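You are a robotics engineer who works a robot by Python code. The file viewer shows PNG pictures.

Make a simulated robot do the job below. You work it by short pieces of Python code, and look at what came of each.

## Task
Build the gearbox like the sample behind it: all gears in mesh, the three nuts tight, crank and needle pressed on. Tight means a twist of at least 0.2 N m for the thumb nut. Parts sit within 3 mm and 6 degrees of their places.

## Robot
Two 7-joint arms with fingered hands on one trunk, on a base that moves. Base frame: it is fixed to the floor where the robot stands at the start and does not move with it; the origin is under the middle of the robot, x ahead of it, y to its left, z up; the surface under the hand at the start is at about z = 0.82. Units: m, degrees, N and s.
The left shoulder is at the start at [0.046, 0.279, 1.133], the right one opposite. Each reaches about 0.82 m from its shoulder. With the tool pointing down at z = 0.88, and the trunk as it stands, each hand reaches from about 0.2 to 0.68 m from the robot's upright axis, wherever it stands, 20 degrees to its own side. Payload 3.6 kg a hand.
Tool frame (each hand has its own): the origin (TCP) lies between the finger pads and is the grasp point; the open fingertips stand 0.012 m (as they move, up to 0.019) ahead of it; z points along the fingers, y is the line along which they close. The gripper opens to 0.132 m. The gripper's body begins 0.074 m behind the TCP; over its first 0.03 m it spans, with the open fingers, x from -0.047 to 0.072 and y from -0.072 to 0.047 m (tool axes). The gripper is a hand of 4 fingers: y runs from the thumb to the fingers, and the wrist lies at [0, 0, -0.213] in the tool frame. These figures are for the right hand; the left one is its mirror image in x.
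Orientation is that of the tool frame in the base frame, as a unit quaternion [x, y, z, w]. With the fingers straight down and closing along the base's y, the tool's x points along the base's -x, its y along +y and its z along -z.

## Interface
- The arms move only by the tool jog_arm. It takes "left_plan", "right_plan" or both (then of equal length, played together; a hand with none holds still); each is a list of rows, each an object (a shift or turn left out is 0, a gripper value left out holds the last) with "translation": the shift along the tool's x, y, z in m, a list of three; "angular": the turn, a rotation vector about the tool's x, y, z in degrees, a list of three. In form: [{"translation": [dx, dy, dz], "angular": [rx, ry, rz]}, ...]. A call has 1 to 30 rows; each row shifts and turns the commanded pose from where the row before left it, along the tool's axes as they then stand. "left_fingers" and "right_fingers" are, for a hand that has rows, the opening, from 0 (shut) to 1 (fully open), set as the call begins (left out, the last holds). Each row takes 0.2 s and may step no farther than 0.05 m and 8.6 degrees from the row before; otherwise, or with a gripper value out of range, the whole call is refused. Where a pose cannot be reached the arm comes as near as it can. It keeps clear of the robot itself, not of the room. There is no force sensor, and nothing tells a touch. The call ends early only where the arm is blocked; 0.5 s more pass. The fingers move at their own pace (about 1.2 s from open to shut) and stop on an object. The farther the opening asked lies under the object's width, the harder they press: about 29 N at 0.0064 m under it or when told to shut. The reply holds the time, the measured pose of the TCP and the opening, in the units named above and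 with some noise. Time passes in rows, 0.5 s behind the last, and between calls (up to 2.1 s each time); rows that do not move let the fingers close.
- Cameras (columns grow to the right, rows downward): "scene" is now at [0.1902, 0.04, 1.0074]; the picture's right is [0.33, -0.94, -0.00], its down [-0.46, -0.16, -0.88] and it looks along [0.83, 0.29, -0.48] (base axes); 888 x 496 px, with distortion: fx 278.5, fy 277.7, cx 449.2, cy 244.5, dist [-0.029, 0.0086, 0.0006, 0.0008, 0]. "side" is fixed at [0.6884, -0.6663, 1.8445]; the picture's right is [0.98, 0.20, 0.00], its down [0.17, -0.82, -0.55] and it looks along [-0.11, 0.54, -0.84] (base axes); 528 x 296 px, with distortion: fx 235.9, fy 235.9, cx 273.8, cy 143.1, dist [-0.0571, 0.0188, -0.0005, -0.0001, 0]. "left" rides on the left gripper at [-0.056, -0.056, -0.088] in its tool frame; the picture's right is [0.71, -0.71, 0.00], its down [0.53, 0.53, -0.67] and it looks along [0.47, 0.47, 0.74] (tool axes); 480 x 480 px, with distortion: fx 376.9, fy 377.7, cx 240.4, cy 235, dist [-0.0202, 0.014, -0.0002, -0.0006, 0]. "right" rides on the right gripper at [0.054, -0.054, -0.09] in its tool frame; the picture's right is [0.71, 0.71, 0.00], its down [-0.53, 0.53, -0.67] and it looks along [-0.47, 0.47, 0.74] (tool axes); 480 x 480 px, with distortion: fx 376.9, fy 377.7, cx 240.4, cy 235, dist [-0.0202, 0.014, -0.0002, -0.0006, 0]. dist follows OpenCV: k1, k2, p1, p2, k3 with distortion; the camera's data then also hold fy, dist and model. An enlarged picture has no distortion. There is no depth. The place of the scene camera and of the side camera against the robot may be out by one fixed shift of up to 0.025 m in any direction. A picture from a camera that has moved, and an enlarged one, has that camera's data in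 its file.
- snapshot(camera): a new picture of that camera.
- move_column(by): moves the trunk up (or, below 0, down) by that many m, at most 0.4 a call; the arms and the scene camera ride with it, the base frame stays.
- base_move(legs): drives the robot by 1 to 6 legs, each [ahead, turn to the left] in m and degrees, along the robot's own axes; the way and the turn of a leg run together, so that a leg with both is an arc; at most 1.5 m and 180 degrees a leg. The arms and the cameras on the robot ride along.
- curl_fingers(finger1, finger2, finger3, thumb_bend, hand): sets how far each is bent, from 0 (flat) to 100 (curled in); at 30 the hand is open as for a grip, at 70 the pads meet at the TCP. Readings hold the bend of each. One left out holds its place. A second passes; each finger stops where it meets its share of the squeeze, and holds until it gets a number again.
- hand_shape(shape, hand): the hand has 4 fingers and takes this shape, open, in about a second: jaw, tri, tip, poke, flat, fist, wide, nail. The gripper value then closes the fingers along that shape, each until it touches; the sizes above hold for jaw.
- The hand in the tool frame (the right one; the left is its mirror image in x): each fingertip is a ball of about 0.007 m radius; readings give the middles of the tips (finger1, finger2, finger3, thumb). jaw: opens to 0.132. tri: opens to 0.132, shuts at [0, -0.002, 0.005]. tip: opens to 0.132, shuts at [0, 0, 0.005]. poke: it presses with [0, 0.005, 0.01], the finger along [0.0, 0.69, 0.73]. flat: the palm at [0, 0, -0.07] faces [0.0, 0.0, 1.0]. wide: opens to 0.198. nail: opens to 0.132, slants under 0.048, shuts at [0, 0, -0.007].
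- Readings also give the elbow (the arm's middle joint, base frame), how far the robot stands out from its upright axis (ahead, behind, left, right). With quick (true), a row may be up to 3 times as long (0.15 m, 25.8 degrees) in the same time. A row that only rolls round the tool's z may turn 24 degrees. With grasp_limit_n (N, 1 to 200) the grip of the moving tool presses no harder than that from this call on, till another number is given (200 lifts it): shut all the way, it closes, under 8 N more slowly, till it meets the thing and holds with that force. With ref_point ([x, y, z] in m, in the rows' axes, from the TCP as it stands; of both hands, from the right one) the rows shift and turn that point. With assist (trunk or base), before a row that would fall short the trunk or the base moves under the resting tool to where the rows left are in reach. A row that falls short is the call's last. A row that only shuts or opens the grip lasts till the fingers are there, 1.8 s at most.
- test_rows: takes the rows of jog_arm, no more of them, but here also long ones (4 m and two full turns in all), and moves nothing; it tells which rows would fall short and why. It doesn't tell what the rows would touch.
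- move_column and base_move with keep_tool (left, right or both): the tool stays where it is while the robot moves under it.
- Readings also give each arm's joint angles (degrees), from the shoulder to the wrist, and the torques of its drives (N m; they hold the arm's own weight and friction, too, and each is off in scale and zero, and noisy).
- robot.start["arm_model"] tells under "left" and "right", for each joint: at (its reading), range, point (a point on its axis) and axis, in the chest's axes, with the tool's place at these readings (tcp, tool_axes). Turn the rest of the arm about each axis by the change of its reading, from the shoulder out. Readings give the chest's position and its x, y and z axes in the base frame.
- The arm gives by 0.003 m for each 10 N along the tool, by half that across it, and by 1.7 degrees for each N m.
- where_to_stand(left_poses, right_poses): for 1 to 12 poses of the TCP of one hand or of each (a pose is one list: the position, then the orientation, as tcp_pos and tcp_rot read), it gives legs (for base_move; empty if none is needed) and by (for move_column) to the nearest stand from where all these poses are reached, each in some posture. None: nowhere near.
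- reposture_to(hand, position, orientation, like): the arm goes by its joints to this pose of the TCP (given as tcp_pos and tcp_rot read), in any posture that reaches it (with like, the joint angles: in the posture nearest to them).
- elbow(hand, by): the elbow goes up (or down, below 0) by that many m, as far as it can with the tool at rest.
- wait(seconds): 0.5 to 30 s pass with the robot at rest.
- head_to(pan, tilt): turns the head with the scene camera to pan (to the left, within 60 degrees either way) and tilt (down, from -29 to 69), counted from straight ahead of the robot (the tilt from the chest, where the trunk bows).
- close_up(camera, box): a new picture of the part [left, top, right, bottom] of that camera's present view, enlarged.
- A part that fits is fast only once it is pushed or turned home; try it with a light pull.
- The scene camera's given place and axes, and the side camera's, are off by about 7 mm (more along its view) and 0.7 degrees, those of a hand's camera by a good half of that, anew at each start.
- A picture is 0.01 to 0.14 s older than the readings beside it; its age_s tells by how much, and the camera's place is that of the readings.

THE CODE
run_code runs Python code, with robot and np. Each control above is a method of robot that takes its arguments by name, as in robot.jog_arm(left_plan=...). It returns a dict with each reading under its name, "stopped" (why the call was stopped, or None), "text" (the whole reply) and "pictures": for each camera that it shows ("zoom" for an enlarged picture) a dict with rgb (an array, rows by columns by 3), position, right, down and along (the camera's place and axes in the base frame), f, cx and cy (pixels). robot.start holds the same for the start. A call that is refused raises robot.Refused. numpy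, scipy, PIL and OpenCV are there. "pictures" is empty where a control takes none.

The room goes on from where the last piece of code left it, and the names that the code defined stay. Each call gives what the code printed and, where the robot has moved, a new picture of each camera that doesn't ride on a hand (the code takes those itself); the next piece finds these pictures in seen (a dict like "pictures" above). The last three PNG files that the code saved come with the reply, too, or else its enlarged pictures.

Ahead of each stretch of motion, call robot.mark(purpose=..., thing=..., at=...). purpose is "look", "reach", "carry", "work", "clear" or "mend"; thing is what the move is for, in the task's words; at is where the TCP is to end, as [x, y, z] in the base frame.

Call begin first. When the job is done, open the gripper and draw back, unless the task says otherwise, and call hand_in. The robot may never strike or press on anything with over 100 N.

Request:
begin()

```text
The code runs in /workdir/runs/start0.
t: 0.0
left_tcp_pos: [0.2884, 0.3763, 1.1332]
left_tcp_rot: [0.0, 1.0, 0.001, 0.0]
left_grip_width: 0.132
left_shape: jaw
left_bend: [30.0, 30.0, 30.0, 30.0]
left_fingertips: [[-0.0727, 0.0006, 0.0045], [0.0, 0.073, 0.0045], [0.0731, -0.0003, 0.0051], [0.0007, -0.0724, 0.0044]]
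left_joint angles: [62.0, 95.2, -17.2, 123.0, -56.3, 115.2, -34.1]
left_joint torques: [6.63, 6.38, 3.61, -1.78, -0.08, 0.02, 0.03]
left_elbow: [0.1272, 0.5739, 1.2095]
right_tcp_pos: [0.3544, 0.0178, 1.0688]
right_tcp_rot: [0.0, 1.0, 0.0, 0.001]
right_grip_width: 0.1317
right_shape: jaw
right_bend: [30.0, 30.0, 30.0, 30.0]
right_fingertips: [[0.0725, 0.0004, 0.005], [-0.0005, 0.072, 0.0053], [-0.0713, 0.0003, 0.0051], [-0.0008, -0.0737, 0.0047]]
right_joint angles: [93.0, 16.9, -47.4, 95.8, 93.4, -115.2, 7.9]
right_joint torques: [18.23, 6.47, 4.71, 0.05, 0.17, -0.12, 0.01]
right_elbow: [0.3626, -0.243, 1.1584]
trunk travel left (down, up): [-0.4, 0.276]
robot x, y, heading: [0.0016, -0.0011, -0.1]
stands out: [0.434, 0.25, 0.639, 0.344]
chest position: [0.0087, -0.0005, 1.1228]
chest axes: [[0.9992, 0.0, -0.0388], [0.0, 1.0, -0.0001], [0.0388, 0.0001, 0.9992]]
head pan, tilt: [19.5, 28.9]
at 0 s; pictures: scene, side
```

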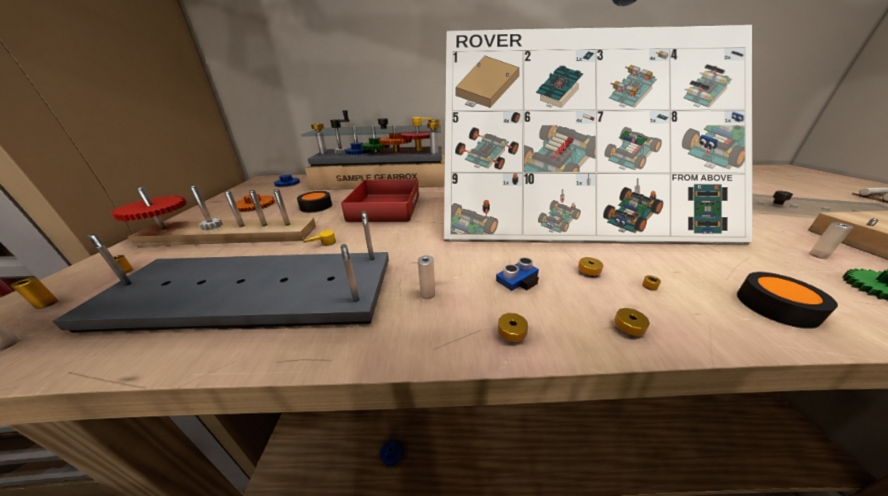

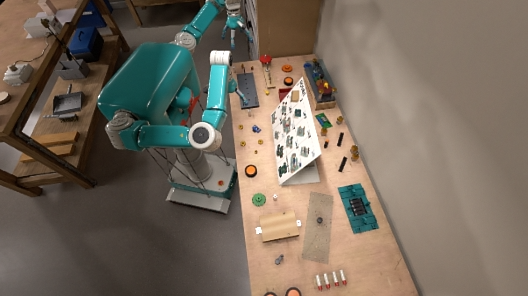

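```python
import numpy as np, cv2, os
from PIL import Image
print(robot.start.keys())
print(robot.start["arm_model"])
def save(p,name):
    Image.fromarray(p['rgb']).save(name)
r=robot.close_up(camera="scene",box=[296,90,456,200])
p=r['pictures']['zoom']; print({k:(v if k!='rgb' else v.shape) for k,v in p.items()})
save(p,'a.png')
r=robot.close_up(camera="scene",box=[90,150,350,270]); save(r['pictures']['zoom'],'b.png')
r=robot.close_up(camera="scene",box=[0,200,450,360]); save(r['pictures']['zoom'],'c.png')
print(r['text'])
```

```text
dict_keys(['stopped', 'text', 't', 'left_tcp_pos', 'left_tcp_rot', 'left_grip_width', 'left_shape', 'left_bend', 'left_fingertips', 'left_joint angles', 'left_joint torques', 'left_elbow', 'right_tcp_pos', 'right_tcp_rot', 'right_grip_width', 'right_shape', 'right_bend', 'right_fingertips', 'right_joint angles', 'right_joint torques', 'right_elbow', 'trunk travel left (down, up)', 'robot x, y, heading', 'stands out', 'chest position', 'chest axes', 'head pan, tilt', 'pictures', 'arm_model'])
{'left': {'at': [61.97, 95.2, -17.16, 122.96, -56.31, 115.25, -34.11], 'range': [[-66.0, 170.0], [-23.0, 147.0], [-147.0, 147.0], [2.0, 144.0], [-164.0, 164.0], [-115.0, 115.0], [-172.0, 172.0]], 'point': [[0.0191, 0.2145, 0.0015], [0.0368, 0.2794, 0.0117], [0.0539, 0.3696, 0.03], [0.1144, 0.5721, 0.0921], [0.1753, 0.5225, 0.1484], [0.2713, 0.3758, 0.2357], [0.2735, 0.3758, 0.1808]], 'axis': [[0.0002, -0.9553, -0.2956], [0.4693, -0.2609, 0.8436], [-0.1831, -0.9633, -0.1961], [0.6869, 0.0173, -0.7265], [-0.4904, 0.7488, -0.4459], [0.8272, 0.5609, 0.0321], [-0.0388, 0.0, 0.9993]], 'slides': [False, False, False, False, False, False, False], 'tcp': [0.2796, 0.3758, 0.023], 'tool_axes': [[-0.9993, -0.0001, -0.0388], [-0.0001, 1.0, 0.0], [0.0388, 0.0, -0.9993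]]}, 'right': {'at': [92.97, 16.89, -47.42, 95.82, 93.38, -115.2, 7.87], 'range': [[-66.0, 170.0], [-23.0, 147.0], [-147.0, 147.0], [2.0, 144.0], [-164.0, 164.0], [-115.0, 115.0], [-172.0, 172.0]], 'point': [[0.0191, -0.2146, 0.0015], [0.0391, -0.2764, 0.0217], [0.1326, -0.2745, 0.0262], [0.3496, -0.2438, 0.0493], [0.3655, -0.1579, 0.0908], [0.338, 0.0176, 0.1732], [0.3401, 0.0176, 0.1182]], 'axis': [[-0.0002, -0.9554, 0.2955], [0.0525, -0.2951, -0.954], [0.9986, 0.0202, 0.0487], [-0.0353, -0.4291, 0.9026], [-0.1403, 0.8963, 0.4206], [0.9898, 0.1369, 0.0384], [0.0388, 0.0, -0.9993]], 'slides': [False, False, False, False, False, False, False], 'tcp': [0.3463, 0.0176, -0.0396], 'tool_axes': [[-0.9993, 0.0001, -0.0388], [0.0001, 1.0, 0.0], [0.0388, 0.0, -0.9993]]}}
{'position': array([0.1902, 0.04  , 1.0074]), 'right': array([ 3.330e-01, -9.429e-01, -2.000e-04]), 'down': array([-0.4558, -0.1608, -0.8754]), 'along': array([ 0.8254,  0.2916, -0.4834]), 'f': 1228.6, 'cx': 772.7, 'cy': 695.4, 'age_s': 0.13, 'rgb': (498, 888, 3)}
1.94 times; it has an f, cx and cy of its own
at 0 s; pictures: a.png, b.png, c.png
```

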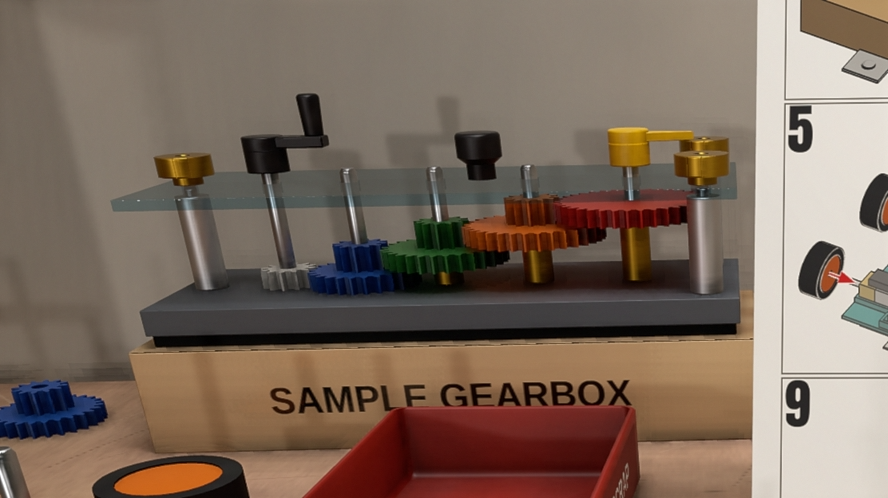

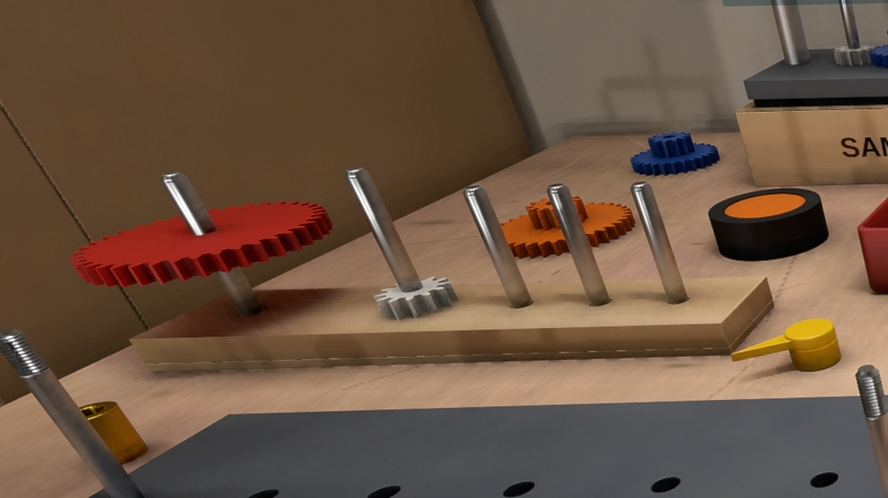

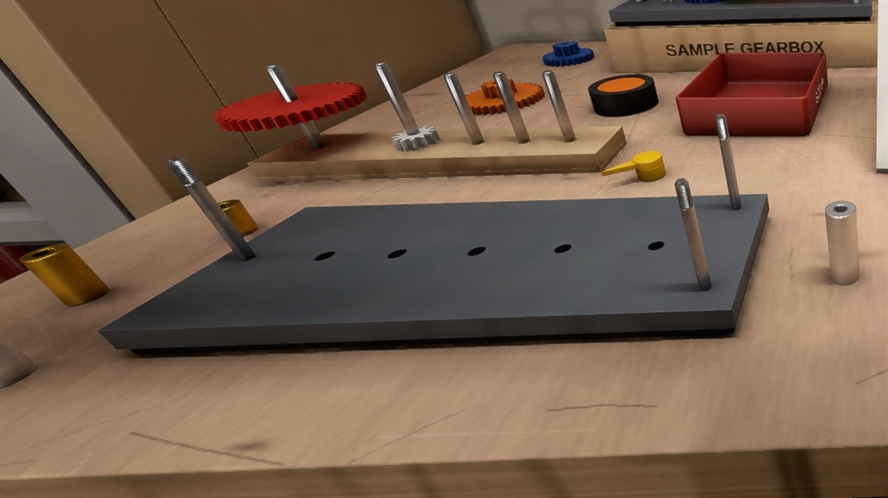

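```python
r=robot.close_up(camera="side",box=[215,45,345,135]); save(r['pictures']['zoom'],'a.png')
r=robot.close_up(camera="side",box=[215,110,375,200]); save(r['pictures']['zoom'],'b.png')
r=robot.close_up(camera="side",box=[230,180,420,296]); save(r['pictures']['zoom'],'c.png')
```

```text
at 0 s; pictures: a.png, b.png, c.png
```

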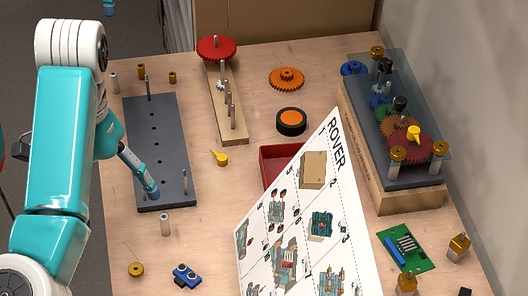

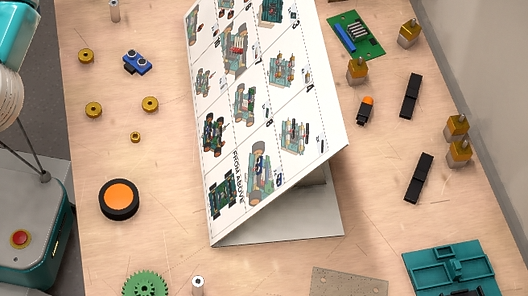

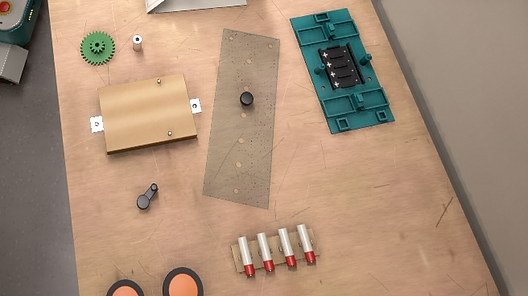

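```python
r=robot.close_up(camera="scene",box=[300,100,380,175]); save(r['pictures']['zoom'],'a.png'); print(r['text'])
r=robot.close_up(camera="scene",box=[370,100,450,175]); save(r['pictures']['zoom'],'b.png')
r=robot.close_up(camera="scene",box=[700,150,888,340]); save(r['pictures']['zoom'],'c.png')
```

```text
6.45 times; it has an f, cx and cy of its own
at 0 s; pictures: a.png, b.png, c.png
```

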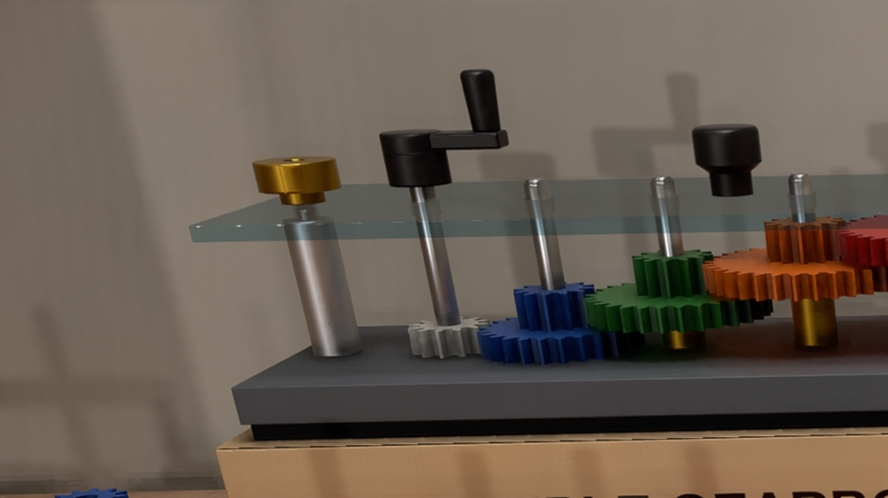

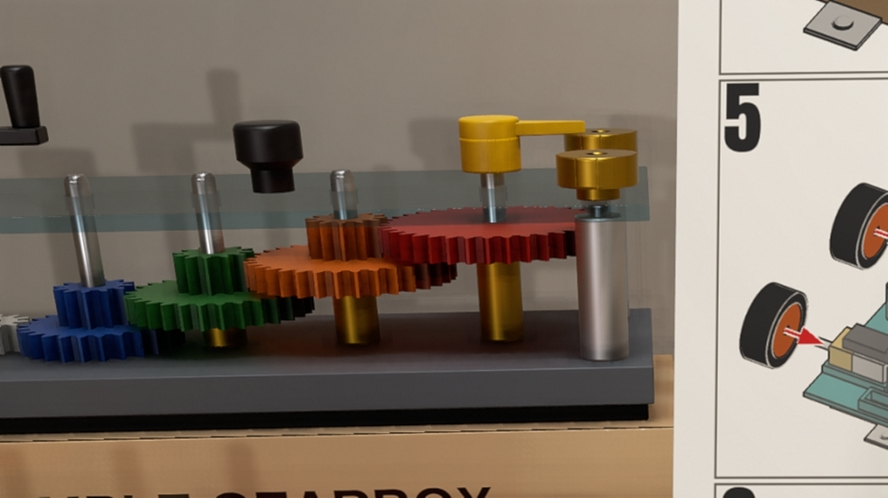

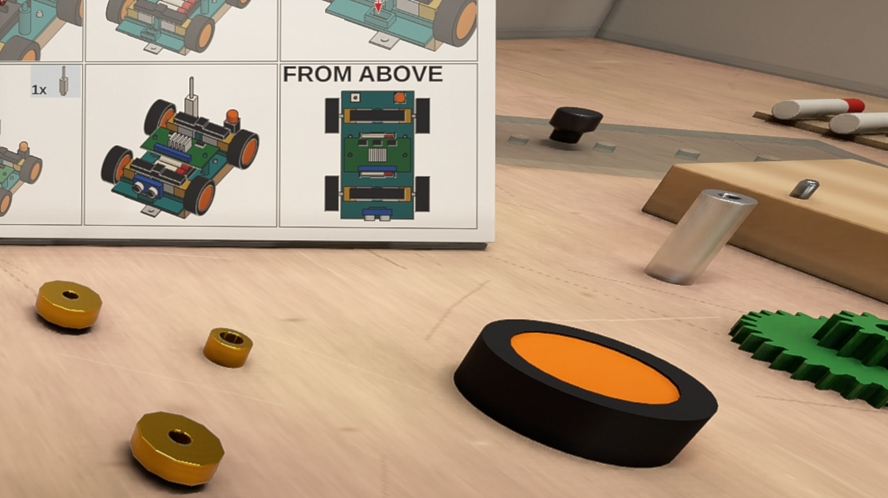

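```python
r=robot.snapshot(camera="left"); pl=r['pictures']['left']; save(pl,'a.png'); print({k:(v if k!='rgb' else v.shape) for k,v in pl.items()})
r=robot.snapshot(camera="right"); pr=r['pictures']['right']; save(pr,'b.png');print({k:(v if k!='rgb' else v.shape) for k,v in pr.items()})
r=robot.close_up(camera="scene",box=[400,230,700,360]); save(r['pictures']['zoom'],'c.png')
```

```text
{'position': array([0.3459, 0.3202, 1.2215]), 'right': array([-7.079e-01, -7.063e-01, -3.000e-04]), 'down': array([-0.5248,  0.5259,  0.6693]), 'along': array([-0.4726,  0.474 , -0.743 ]), 'f': 376.9, 'cx': 240.4, 'cy': 235.0, 'fy': 377.7, 'dist': array([-0.0202,  0.014 , -0.0002, -0.0006,  0.    ]), 'model': 'radial', 'age_s': 0.108, 'rgb': (480, 480, 3)}
{'position': array([ 0.301 , -0.0363,  1.1602]), 'right': array([-0.7076,  0.7066, -0.0008]), 'down': array([0.5256, 0.5271, 0.6677]), 'along': array([ 0.4722,  0.4721, -0.7444]), 'f': 376.9, 'cx': 240.4, 'cy': 235.0, 'fy': 377.7, 'dist': array([-0.0202,  0.014 , -0.0002, -0.0006,  0.    ]), 'model': 'radial', 'age_s': 0.136, 'rgb': (480, 480, 3)}
at 0 s; pictures: a.png, b.png, c.png
```

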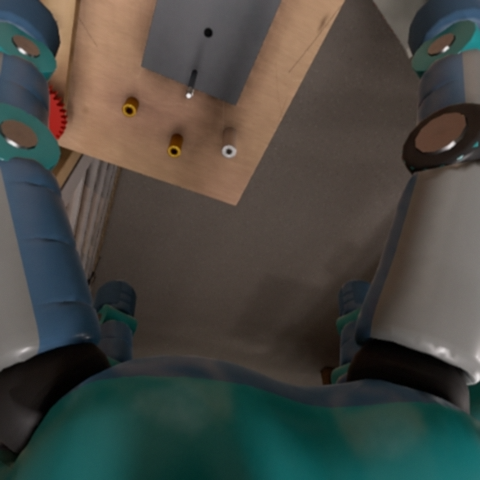

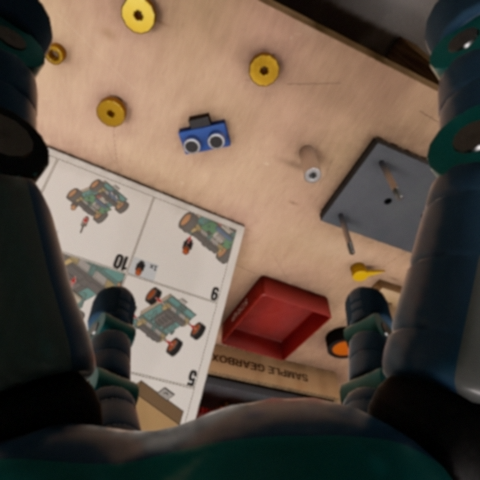

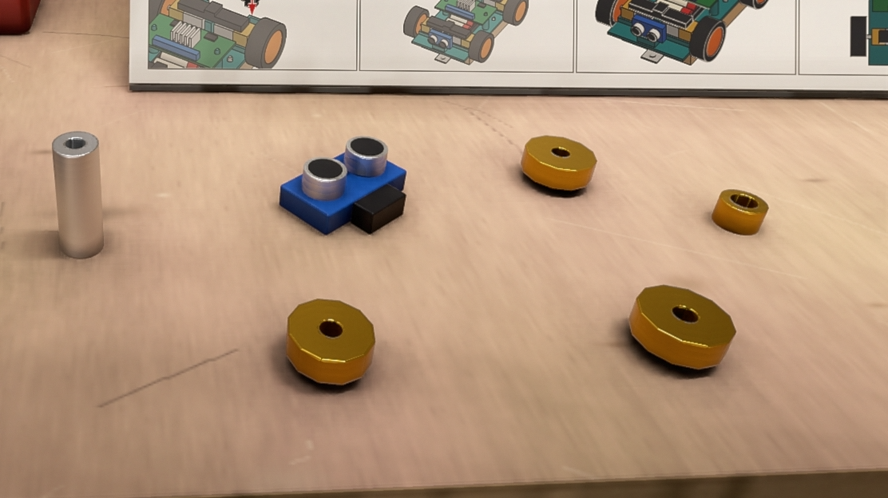

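```python
import time, pickle
from scipy.spatial.transform import Rotation as Rot
from scipy.optimize import least_squares
np.set_printoptions(precision=4,suppress=True,linewidth=160)
def camR(p): return np.array([p['right'],p['down'],p['along']],float)
def ray(p,uv):
    uv=np.atleast_2d(np.array(uv,float))
    fy=p.get('fy',p['f'])
    if 'dist' in p and p['dist'] is not None:
        K=np.array([[p['f'],0,p['cx']],[0,fy,p['cy']],[0,0,1.]])
        n=cv2.undistortPointsIter(uv.reshape(-1,1,2),K,np.array(p['dist'],float),None,None,(3,50,1e-9)).reshape(-1,2)
    else:
        n=np.c_[(uv[:,0]-p['cx'])/p['f'],(uv[:,1]-p['cy'])/fy]
    d=np.c_[n,np.ones(len(n))]@camR(p)
    return d/np.linalg.norm(d,axis=1)[:,None]
def onz(p,uv,z):
    d=ray(p,uv); o=np.array(p['position'],float)
    t=(z-o[2])/d[:,2]
    return np.squeeze(o+d*t[:,None])
def proj(p,X):
    X=np.atleast_2d(np.array(X,float)); c=(X-np.array(p['position']))@camR(p).T
    x=c[:,0]/c[:,2]; y=c[:,1]/c[:,2]
    if 'dist' in p and p['dist'] is not None:
        k1,k2,p1,p2,k3=p['dist']; r2=x*x+y*y; g=1+k1*r2+k2*r2*r2+k3*r2**3
        x,y=x*g+2*p1*x*y+p2*(r2+2*x*x), y*g+p1*(r2+2*y*y)+2*p2*x*y
    return np.squeeze(np.c_[p['f']*x+p['cx'],p.get('fy',p['f'])*y+p['cy']])
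def tri(obs):
    A=np.zeros((3,3));b=np.zeros(3)
    for p,uv in obs:
        d=ray(p,uv)[0];o=np.array(p['position']);M=np.eye(3)-np.outer(d,d);A+=M;b+=M@o
    X=np.linalg.solve(A,b)
    return X,[np.linalg.norm(np.cross(ray(p,uv)[0],X-p['position'])) for p,uv in obs]
def zoom(cam,box,name=None):
    p=robot.close_up(camera=cam,box=[float(b) for b in box])['pictures']['zoom']
    if name: save(p,name)
    return p
def snap(cam,name=None):
    p=robot.snapshot(camera=cam)['pictures'][cam]
    if name: save(p,name)
    return p
S0=snap('scene'); D0=snap('side')
zoom('scene',[360,425,425,480],'a.png')
zoom('scene',[330,170,430,230],'b.png')
zoom('scene',[100,175,230,255],'c.png')
pts={'nutA':(513,322),'nutB':(631,316),'nutC':(590,263),'spS':(651,279),'so1':(427,294),'so2':(816,255),'green':(870,280),'needle':(327,242),'spM':(124,272),'spL':(44,306),'blue':(287,184),'orange':(255,205),'knob':(778,203),'h1':(166,283),'h5':(331,278),'edgeL':(0,398),'edgeR':(888,360)}
for k,v in pts.items(): print(k,onz(S0,v,0.82))
```

```text
nutA [0.3894 0.0477 0.82  ]
nutB [ 0.4344 -0.0581  0.82  ]
nutC [ 0.5236 -0.0287  0.82  ]
spS [ 0.5099 -0.0926  0.82  ]
so1 [0.4004 0.1391 0.82  ]
so2 [ 0.646  -0.3166  0.82  ]
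green [ 0.5919 -0.3301  0.82  ]
needle [0.4593 0.3197 0.82  ]
spM [0.3148 0.5014 0.82  ]
spL [0.2524 0.4978 0.82  ]
blue [0.6614 0.6102 0.82  ]
orange [0.5347 0.556  0.82  ]
knob [ 0.8867 -0.4009  0.82  ]
h1 [0.3181 0.4264 0.82  ]
h5 [0.3898 0.2545 0.82  ]
edgeL [0.1954 0.3764 0.82  ]
edgeR [ 0.4467 -0.2414  0.82  ]
at 0 s; pictures: a.png, b.png, c.png
```

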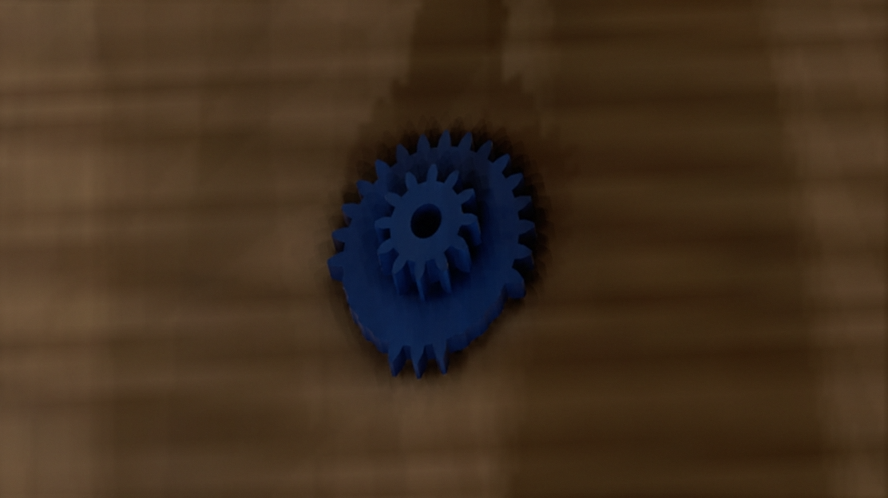

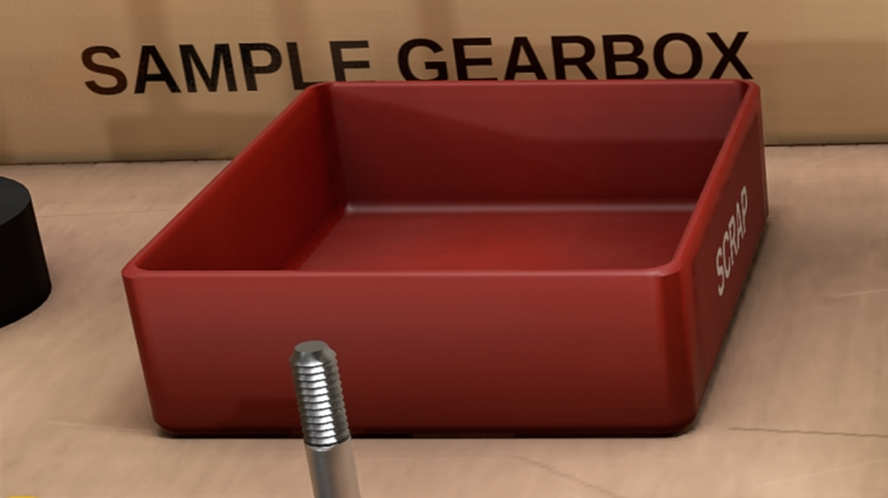

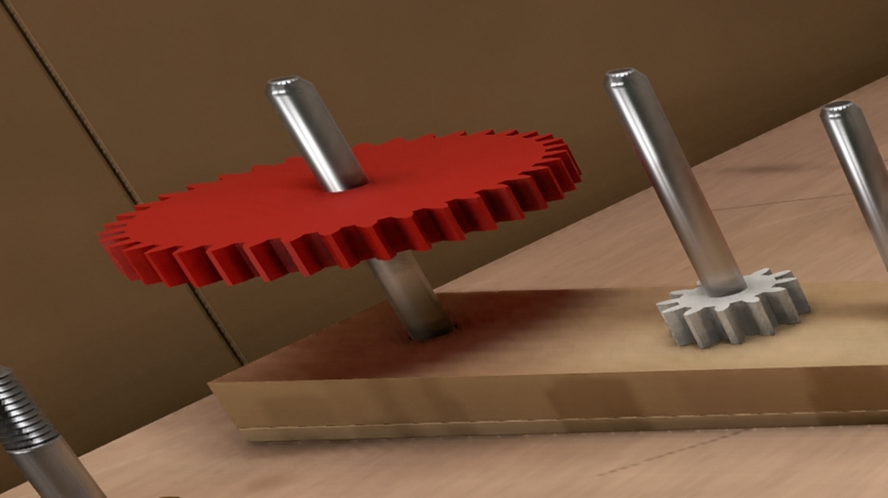

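```python
def tile(ims,name,cols=2):
    h=max(i.shape[0] for i in ims); w=max(i.shape[1] for i in ims)
    rows=(len(ims)+cols-1)//cols
    T=np.zeros((rows*h,cols*w,3),np.uint8)
    for k,i in enumerate(ims):
        T[(k//cols)*h:(k//cols)*h+i.shape[0],(k%cols)*w:(k%cols)*w+i.shape[1]]=i
    Image.fromarray(T).save(name)
a=zoom('side',[275,50,335,84]); b=zoom('side',[235,183,295,217]); c=zoom('side',[295,55,355,115]); d=zoom('side',[228,50,288,84])
def up(p,s=1.5): return cv2.resize(p['rgb'],None,fx=s,fy=s,interpolation=cv2.INTER_CUBIC)
tile([up(a),up(b),up(c),up(d)],'a.png')
zoom('scene',[220,160,320,220],'b.png')
zoom('scene',[808,240,888,310],'c.png')
```

```text
at 0 s; pictures: a.png, b.png, c.png
```

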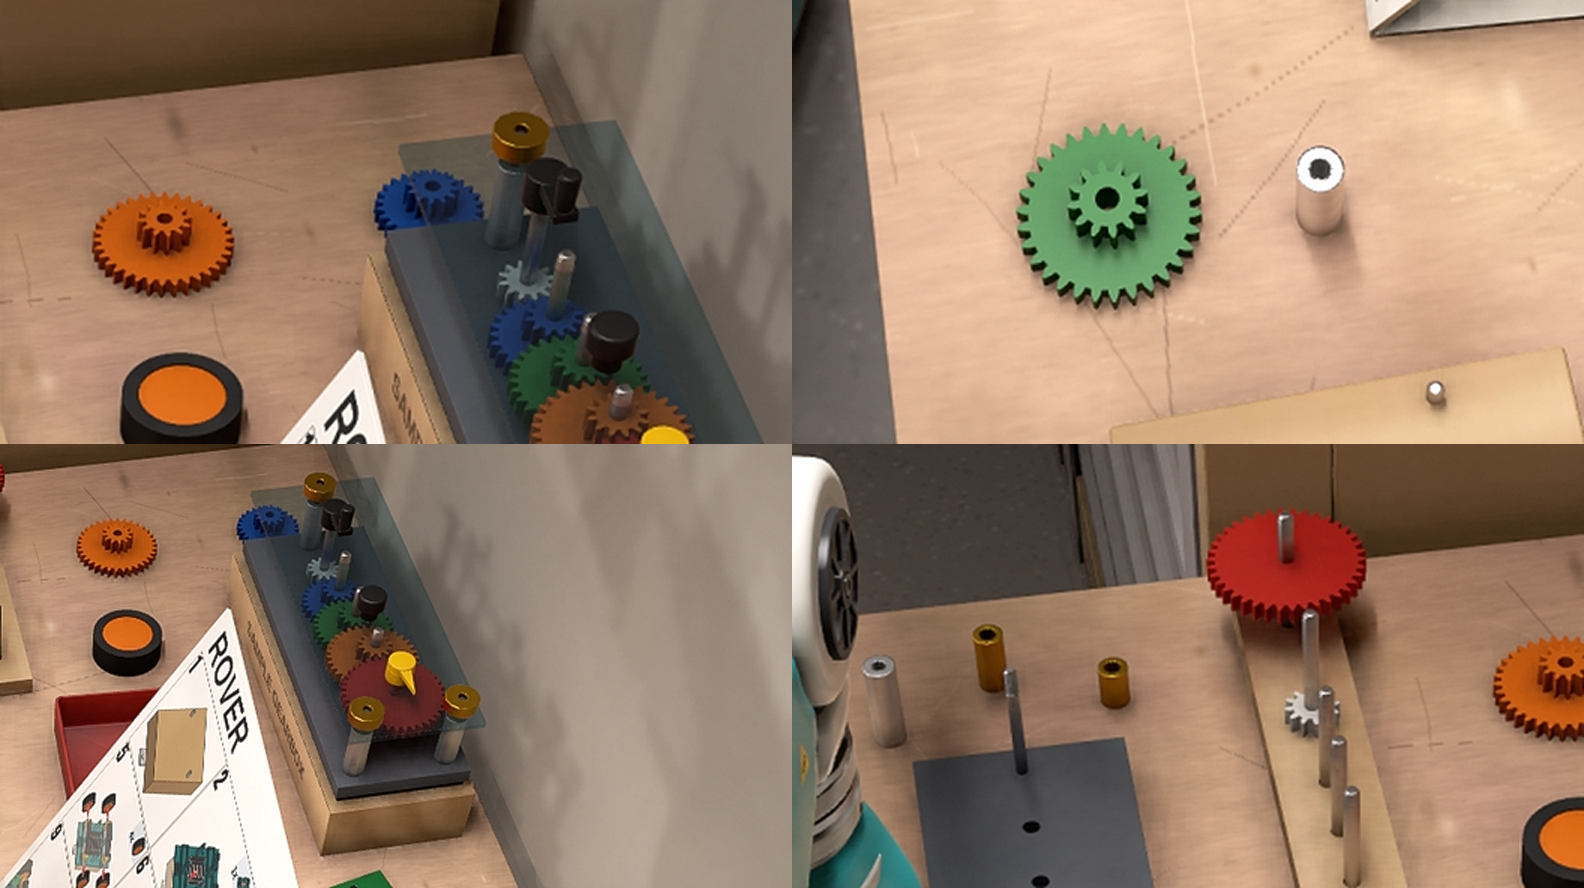

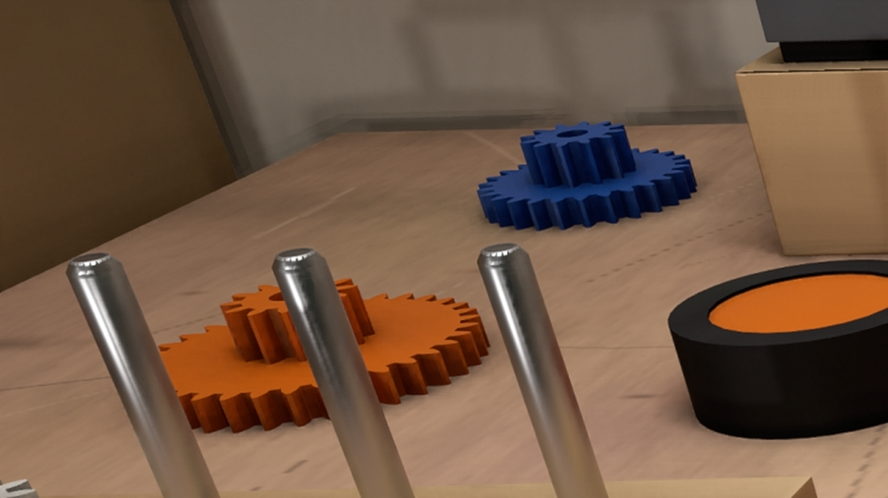

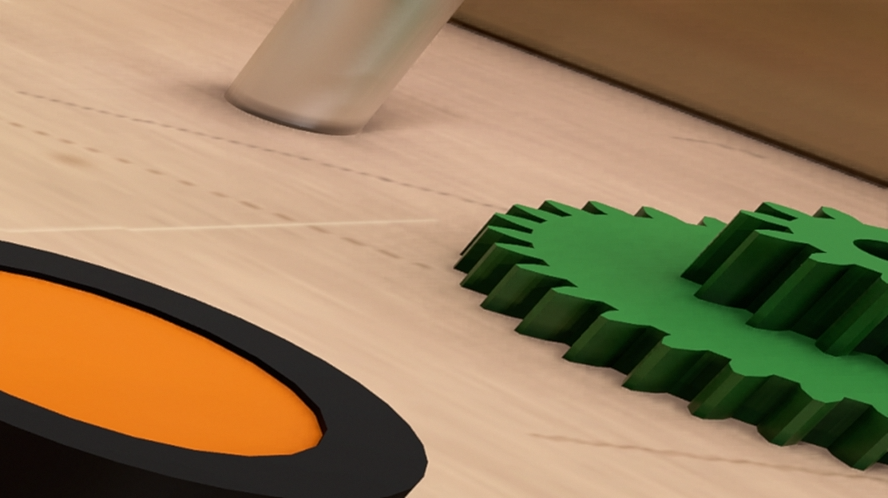

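```python
for i in range(4):
    r=robot.snapshot(camera='left'); p=r['pictures']['left']; print(p['position'],p['along'],[k for k in r.keys()][:8], r.get('t'))
print(r['text'])
Z={}
Z['s1']=zoom('scene',[0,225,200,340],'a.png')
Z['s2']=zoom('scene',[250,205,450,330],'b.png')
Z['l1']=zoom('left',[100,10,270,180],'c.png')
```

```text
[0.3459 0.3202 1.2215] [-0.4726  0.474  -0.743 ] ['stopped', 'text', 'taken', 'pictures'] None
[0.3459 0.3202 1.2215] [-0.4726  0.474  -0.743 ] ['stopped', 'text', 'taken', 'pictures'] None
[0.3459 0.3202 1.2215] [-0.4726  0.474  -0.743 ] ['stopped', 'text', 'taken', 'pictures'] None
[0.3459 0.3202 1.2215] [-0.4726  0.474  -0.743 ] ['stopped', 'text', 'taken', 'pictures'] None
taken
at 0 s; pictures: a.png, b.png, c.png
```

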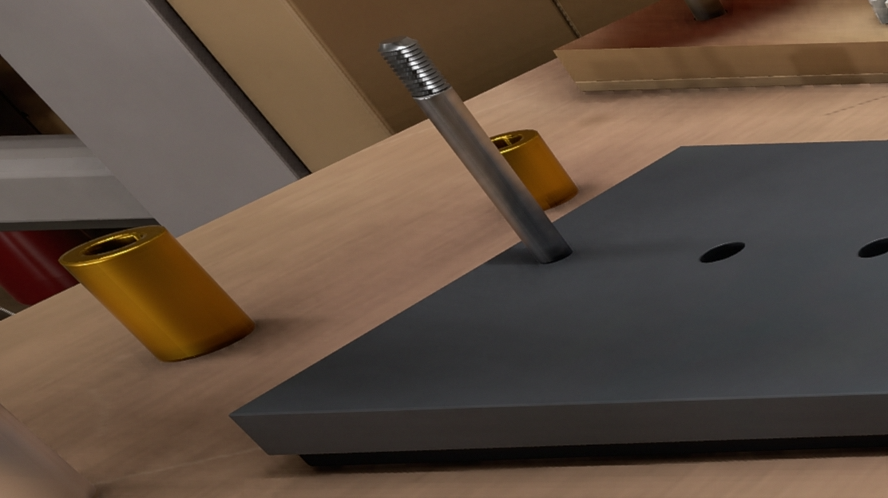

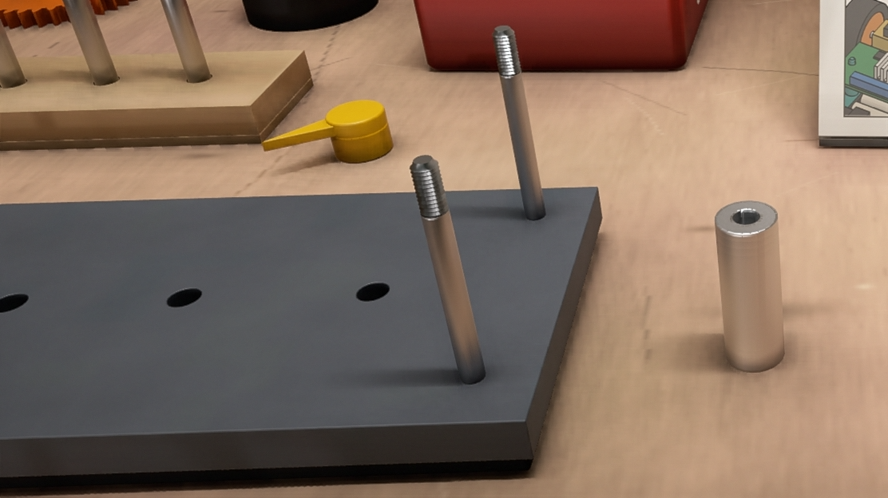

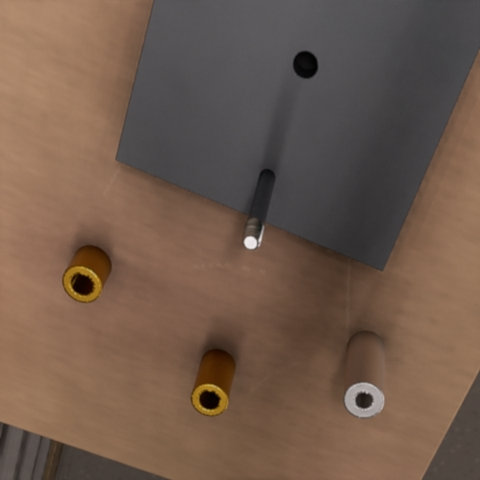

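```python
t0=time.time()
Z['r1']=zoom('right',[285,125,425,265]); Z['r2']=zoom('right',[35,0,175,140]); Z['r3']=zoom('right',[200,30,340,190]);Z['r4']=zoom('right',[300,200,420,320])
print(time.time()-t0)
tile([Z[k]['rgb'] for k in ['r1','r2','r3','r4']],'a.png')
Z['d1']=zoom('side',[215,56,303,106]); Z['d2']=zoom('side',[215,92,303,142]); Z['d3']=zoom('side',[215,125,303,175])
Image.fromarray(up(Z['d1'],2)).save('b.png'); Image.fromarray(up(Z['d2'],2)).save('c.png')
```

```text
3.068460702896118
at 0 s; pictures: a.png, b.png, c.png
```

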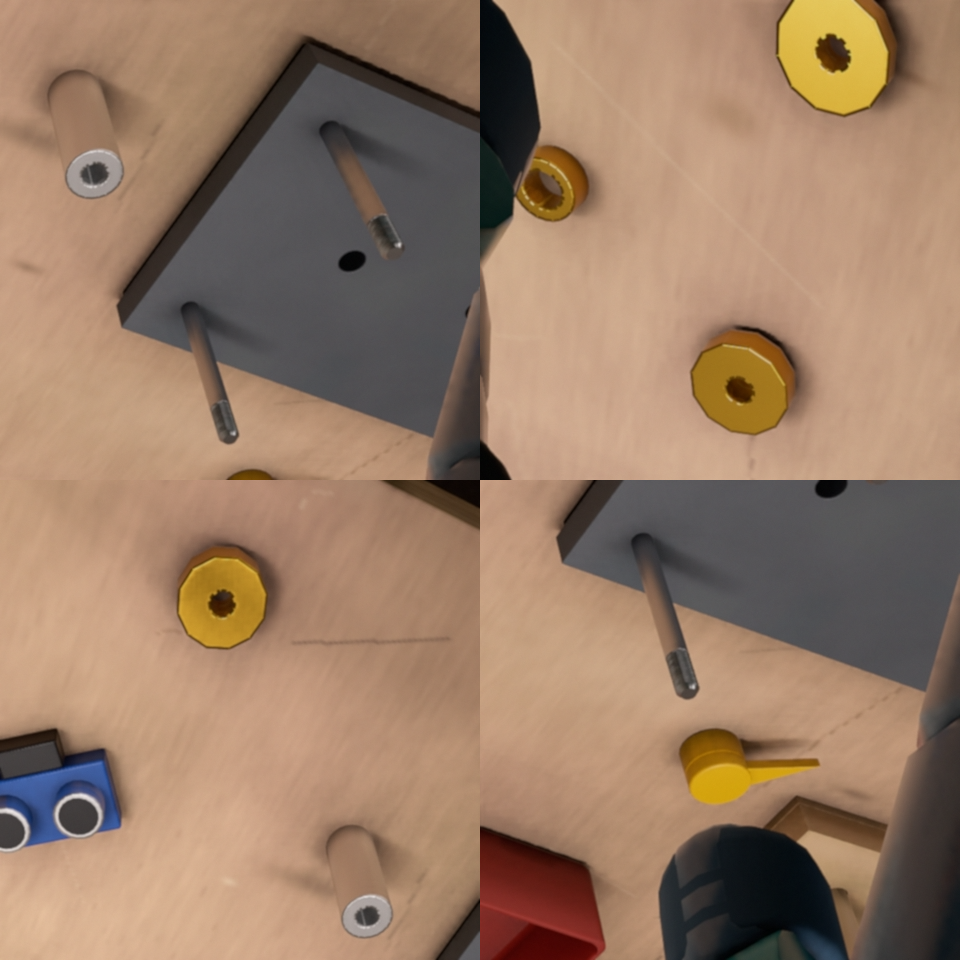

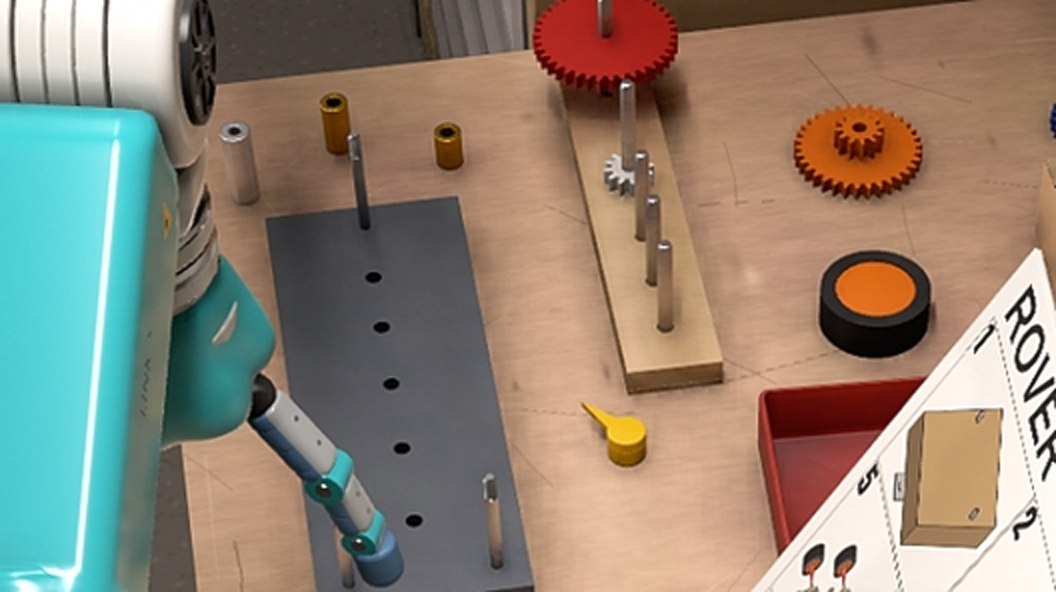

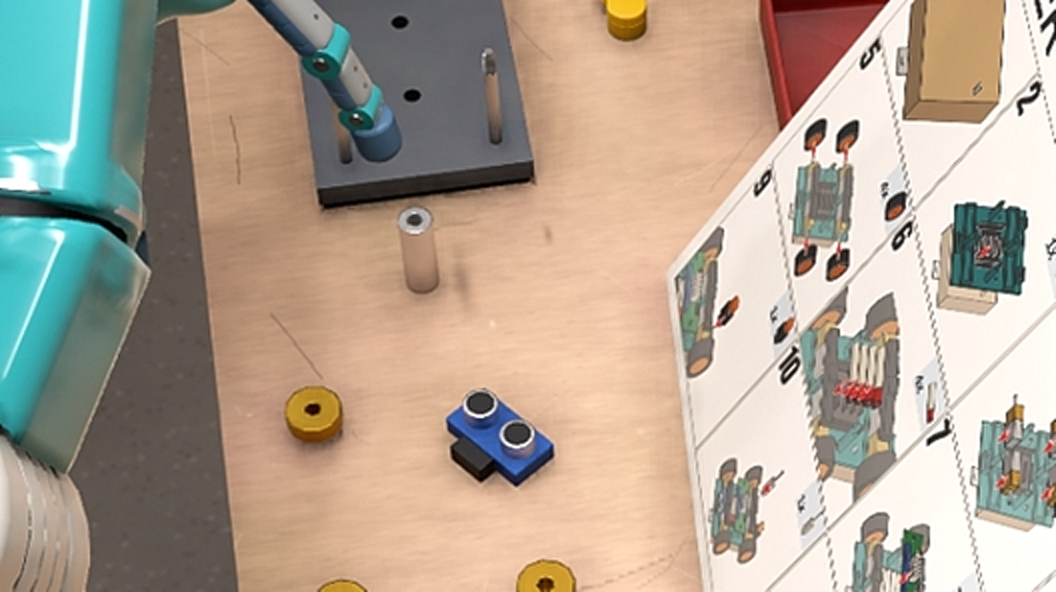

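```python
Z['s3']=zoom('scene',[400,230,700,360]); Z['s4']=zoom('scene',[90,150,350,270]); Z['s5']=zoom('scene',[700,150,888,340])
Z['d4']=zoom('side',[215,110,375,200]); Z['d5']=zoom('side',[230,180,420,296])
OBS=[]  # (cam, pic, name, uv, sigma px)
def add(cam,p,d,s=1.0,sig=1.5):
    for k,v in d.items(): OBS.append((cam,{q:p[q] for q in p if q!='rgb'},k,(np.array(v,float)+0.5)/s-0.5,sig))
add('scene',Z['s1'],dict(cNL=(229,415),cFL=(681,146),h1=(722,252.5),st1=(399,42),spL=(112,245)))
add('scene',Z['s2'],dict(cFR=(598,187),cNR=(527,421),h4=(184,297.5),h5=(373,291.5),st2=(424,160),st3=(504,30),so1=(746,216.5),needle=(355,113)))
add('scene',Z['s3'],dict(so1=(75.5,143),nutA=(331,328),nutB=(685,314),nutC=(560,152),spS=(742,200)))
add('scene',Z['s4'],dict(h3=(518,488.5),h4=(665.5,484.5),h5=(823.5,479.5),h2=(384,492),shR=(174,176),shW=(356,171),shA=(473,188),shB=(557,187),shC=(640,185),needle=(810,330),blue=(669,137)))
add('scene',Z['s5'],dict(so2=(729,199),knob=(577,112)))
add('left',Z['l1'],dict(cFL=(116,159),cNL=(383,269),h1=(305.5,64.5),st1=(250.5,242.5),spM=(82.5,284),spL=(210,399.5),so3=(364,400)),sig=1)
add('right',Z['r1'],dict(cNR=(320,62),cFR=(122,326),h5=(352,260.5),st2=(392,252),st3=(229,437),so1=(94.5,173.5)))
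add('right',Z['r2'],dict(nutB=(832.5-480,53),nutC=(740-480,389.5),spS=(543-480,189)))
add('right',Z['r3'],dict(nutA=(222,603-480),so1=(367,916-480)))
add('right',Z['r4'],dict(needle=(719-480,782-480)))
add('side',Z['d1'],dict(cNL=(266,218),cFL=(457,197),h1=(373.5,277),h2=(381.5,327),h3=(391.5,383.5),h4=(402,448),h5=(414,520.5),st1=(353,136),st3=(489,478),so3=(234.5,131),spL=(333.5,102),spM=(447,131),shW=(627,83),shA=(641,153),shB=(653,198),shC=(664,244),needle=(627,431),orange=(860,127)),s=2,sig=1)
add('side',Z['d2'],dict(cNR=(318,189),cFR=(532,160),so1=(415,220),nutA=(313,409),nutC=(545,585)),s=2,sig=1)
add('side',Z['d4'],dict(nutB=(93,108),spS=(135,135.5),so2=(198,281)),sig=1)
add('side',Z['d5'],dict(so2=(137,39.5),knob=(247,98),green=(98,46),crank=(143,202)),sig=1)
CAMS=['scene','side','left','right']
CORR={c:np.zeros(6) for c in CAMS}
def fix(cam,p,c=None):
    c=CORR[cam] if c is None else c
    q=dict(p); R=camR(p)
    q['position']=np.array(p['position'])+c[:3]@R
    R2=Rot.from_rotvec(c[3:]).as_matrix().T@R
    u,_,vt=np.linalg.svd(R2); R2=u@vt
    q['right'],q['down'],q['along']=R2
    return q
ZG={'plate':['cNL','cFL','cNR','cFR','h1','h2','h3','h4','h5'],'stud':['st1','st2','st3'],'nut':['nutA','nutB','nutC'],'so':['so1','so2','so3'],'sh':['shA','shB','shC']}
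def BA(OBS,PT0,ZG,extra=None,verbose=True):
    names=sorted({o[2] for o in OBS})
    x0=np.concatenate([CORR[c] for c in CAMS]+[PT0[n] for n in names])
    def un(x): return {c:x[6*i:6*i+6] for i,c in enumerate(CAMS)},{n:x[24+3*i:27+3*i] for i,n in enumerate(names)}
    def res(x):
        C,P=un(x); r=[]
        cache={}
        for cam,p,n,uv,s in OBS:
            r+=list((proj(fix(cam,p,C[cam]),P[n])-uv)/s)
        for c in CAMS:
            sp,sr=(0.012,0.008) if c in('scene','side') else (0.0025,0.0045)
            r+=list(C[c][:3]/sp)+list(C[c][3:]/sr)
        for g in ZG.values():
            g=[n for n in g if n in P]
            if len(g)>1:
                zs=np.array([P[n][2] for n in g]); r+=list((zs-zs.mean())/0.0001)
        for n in names: r+=list((P[n]-PT0[n])/0.3)
        if extra: r+=list(extra(C,P))
        return np.array(r)
    s=least_squares(res,x0,x_scale=0.001,loss='soft_l1',f_scale=2.0,max_nfev=40)
    C,P=un(s.x)
    if verbose:
        r=res(s.x)
        for i,o in enumerate(OBS):
            if np.hypot(*r[2*i:2*i+2])>1.8: print('res',o[0],o[2],r[2*i:2*i+2])
        for c in CAMS: print(c,C[c][:3]*1000,np.degrees(C[c][3:]))
    return C,P
PT={}
for o in OBS:
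    if o[2] not in PT: PT[o[2]]=onz(o[1],o[3],0.84)
C,P=BA(OBS,PT,ZG)
for n in P: print(n,P[n],sum(o[2]==n for o in OBS))
```

```text
res scene cFL [-0.3972 -3.2765]
res scene st1 [-1.9346 -0.1497]
res scene st2 [0.2845 2.8578]
res scene shW [-0.0881  3.4749]
res scene shA [-0.0287  2.2719]
res scene shB [0.0554 2.7291]
res scene shC [0.1389 3.1167]
res left cNL [0.4928 3.153 ]
res left st1 [ 1.5618 -3.3507]
res right st2 [-0.0521  1.9661]
res right needle [-0.4615 -1.9054]
res side cNL [-1.652   0.8313]
res side cFL [-1.4262  2.6648]
res side h1 [-1.6761  1.9904]
res side st1 [-0.0065  2.6976]
res side st3 [1.9922 0.6627]
res side spL [-0.8661  2.7723]
res side spM [-2.2746 -1.2357]
res side shW [ 83.6834 -31.5966]
res side shA [ 57.275  -14.6927]
res side shB [ 57.2662 -11.1458]
res side shC [59.268  -8.3111]
res side needle [0.4562 3.653 ]
scene [-6.9159 -7.858   3.4919] [-1.7686 -0.164   0.2604]
side [ -1.4031  14.7872 -48.599 ] [ 0.1739  1.5468 -0.6888]
left [-16.4694   5.9244 -11.5417] [-0.1916 -0.7873  0.0855]
right [-13.3126  11.7159   2.8538] [ 0.1271 -0.5645  0.0167]
blue [0.6548 0.6103 0.8297] 1
cFL [0.3437 0.5014 0.8225] 3
cFR [0.4538 0.2257 0.8225] 3
cNL [0.2422 0.4627 0.8226] 3
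cNR [0.3524 0.1862 0.8226] 3
crank [ 0.7161 -0.5824  0.8373] 1
green [ 0.5839 -0.3394  0.8312] 1
h1 [0.3141 0.4276 0.8225] 3
h2 [0.3294 0.3919 0.8225] 2
h3 [0.3455 0.3512 0.8225] 2
h4 [0.3632 0.3058 0.8225] 3
h5 [0.3831 0.2571 0.8225] 4
knob [ 0.8683 -0.3798  0.8323] 2
needle [0.478  0.3462 0.8168] 4
nutA [0.3861 0.0549 0.8198] 3
nutB [ 0.4286 -0.0503  0.8198] 3
nutC [ 0.5169 -0.0208  0.8198] 3
orange [0.5619 0.5872 0.8478] 1
shA [0.5031 0.5786 0.8462] 2
shB [0.5179 0.5361 0.8462] 2
shC [0.5338 0.4956 0.8462] 2
shR [0.4875 0.8182 0.8336] 1
shW [0.5075 0.6819 0.8419] 2
so1 [0.4133 0.1527 0.8518] 5
so2 [ 0.6558 -0.3198  0.8518] 3
so3 [0.219  0.4974 0.8518] 2
spL [0.2591 0.5513 0.8341] 3
spM [0.3271 0.5434 0.838 ] 2
spS [ 0.5075 -0.0854  0.8172] 3
st1 [0.2992 0.4649 0.8855] 3
st2 [0.3628 0.2089 0.8855] 2
st3 [0.4328 0.2356 0.8855] 3
at 0 s; pictures: 041_zoom.png, 042_zoom.png, 043_zoom.png
```

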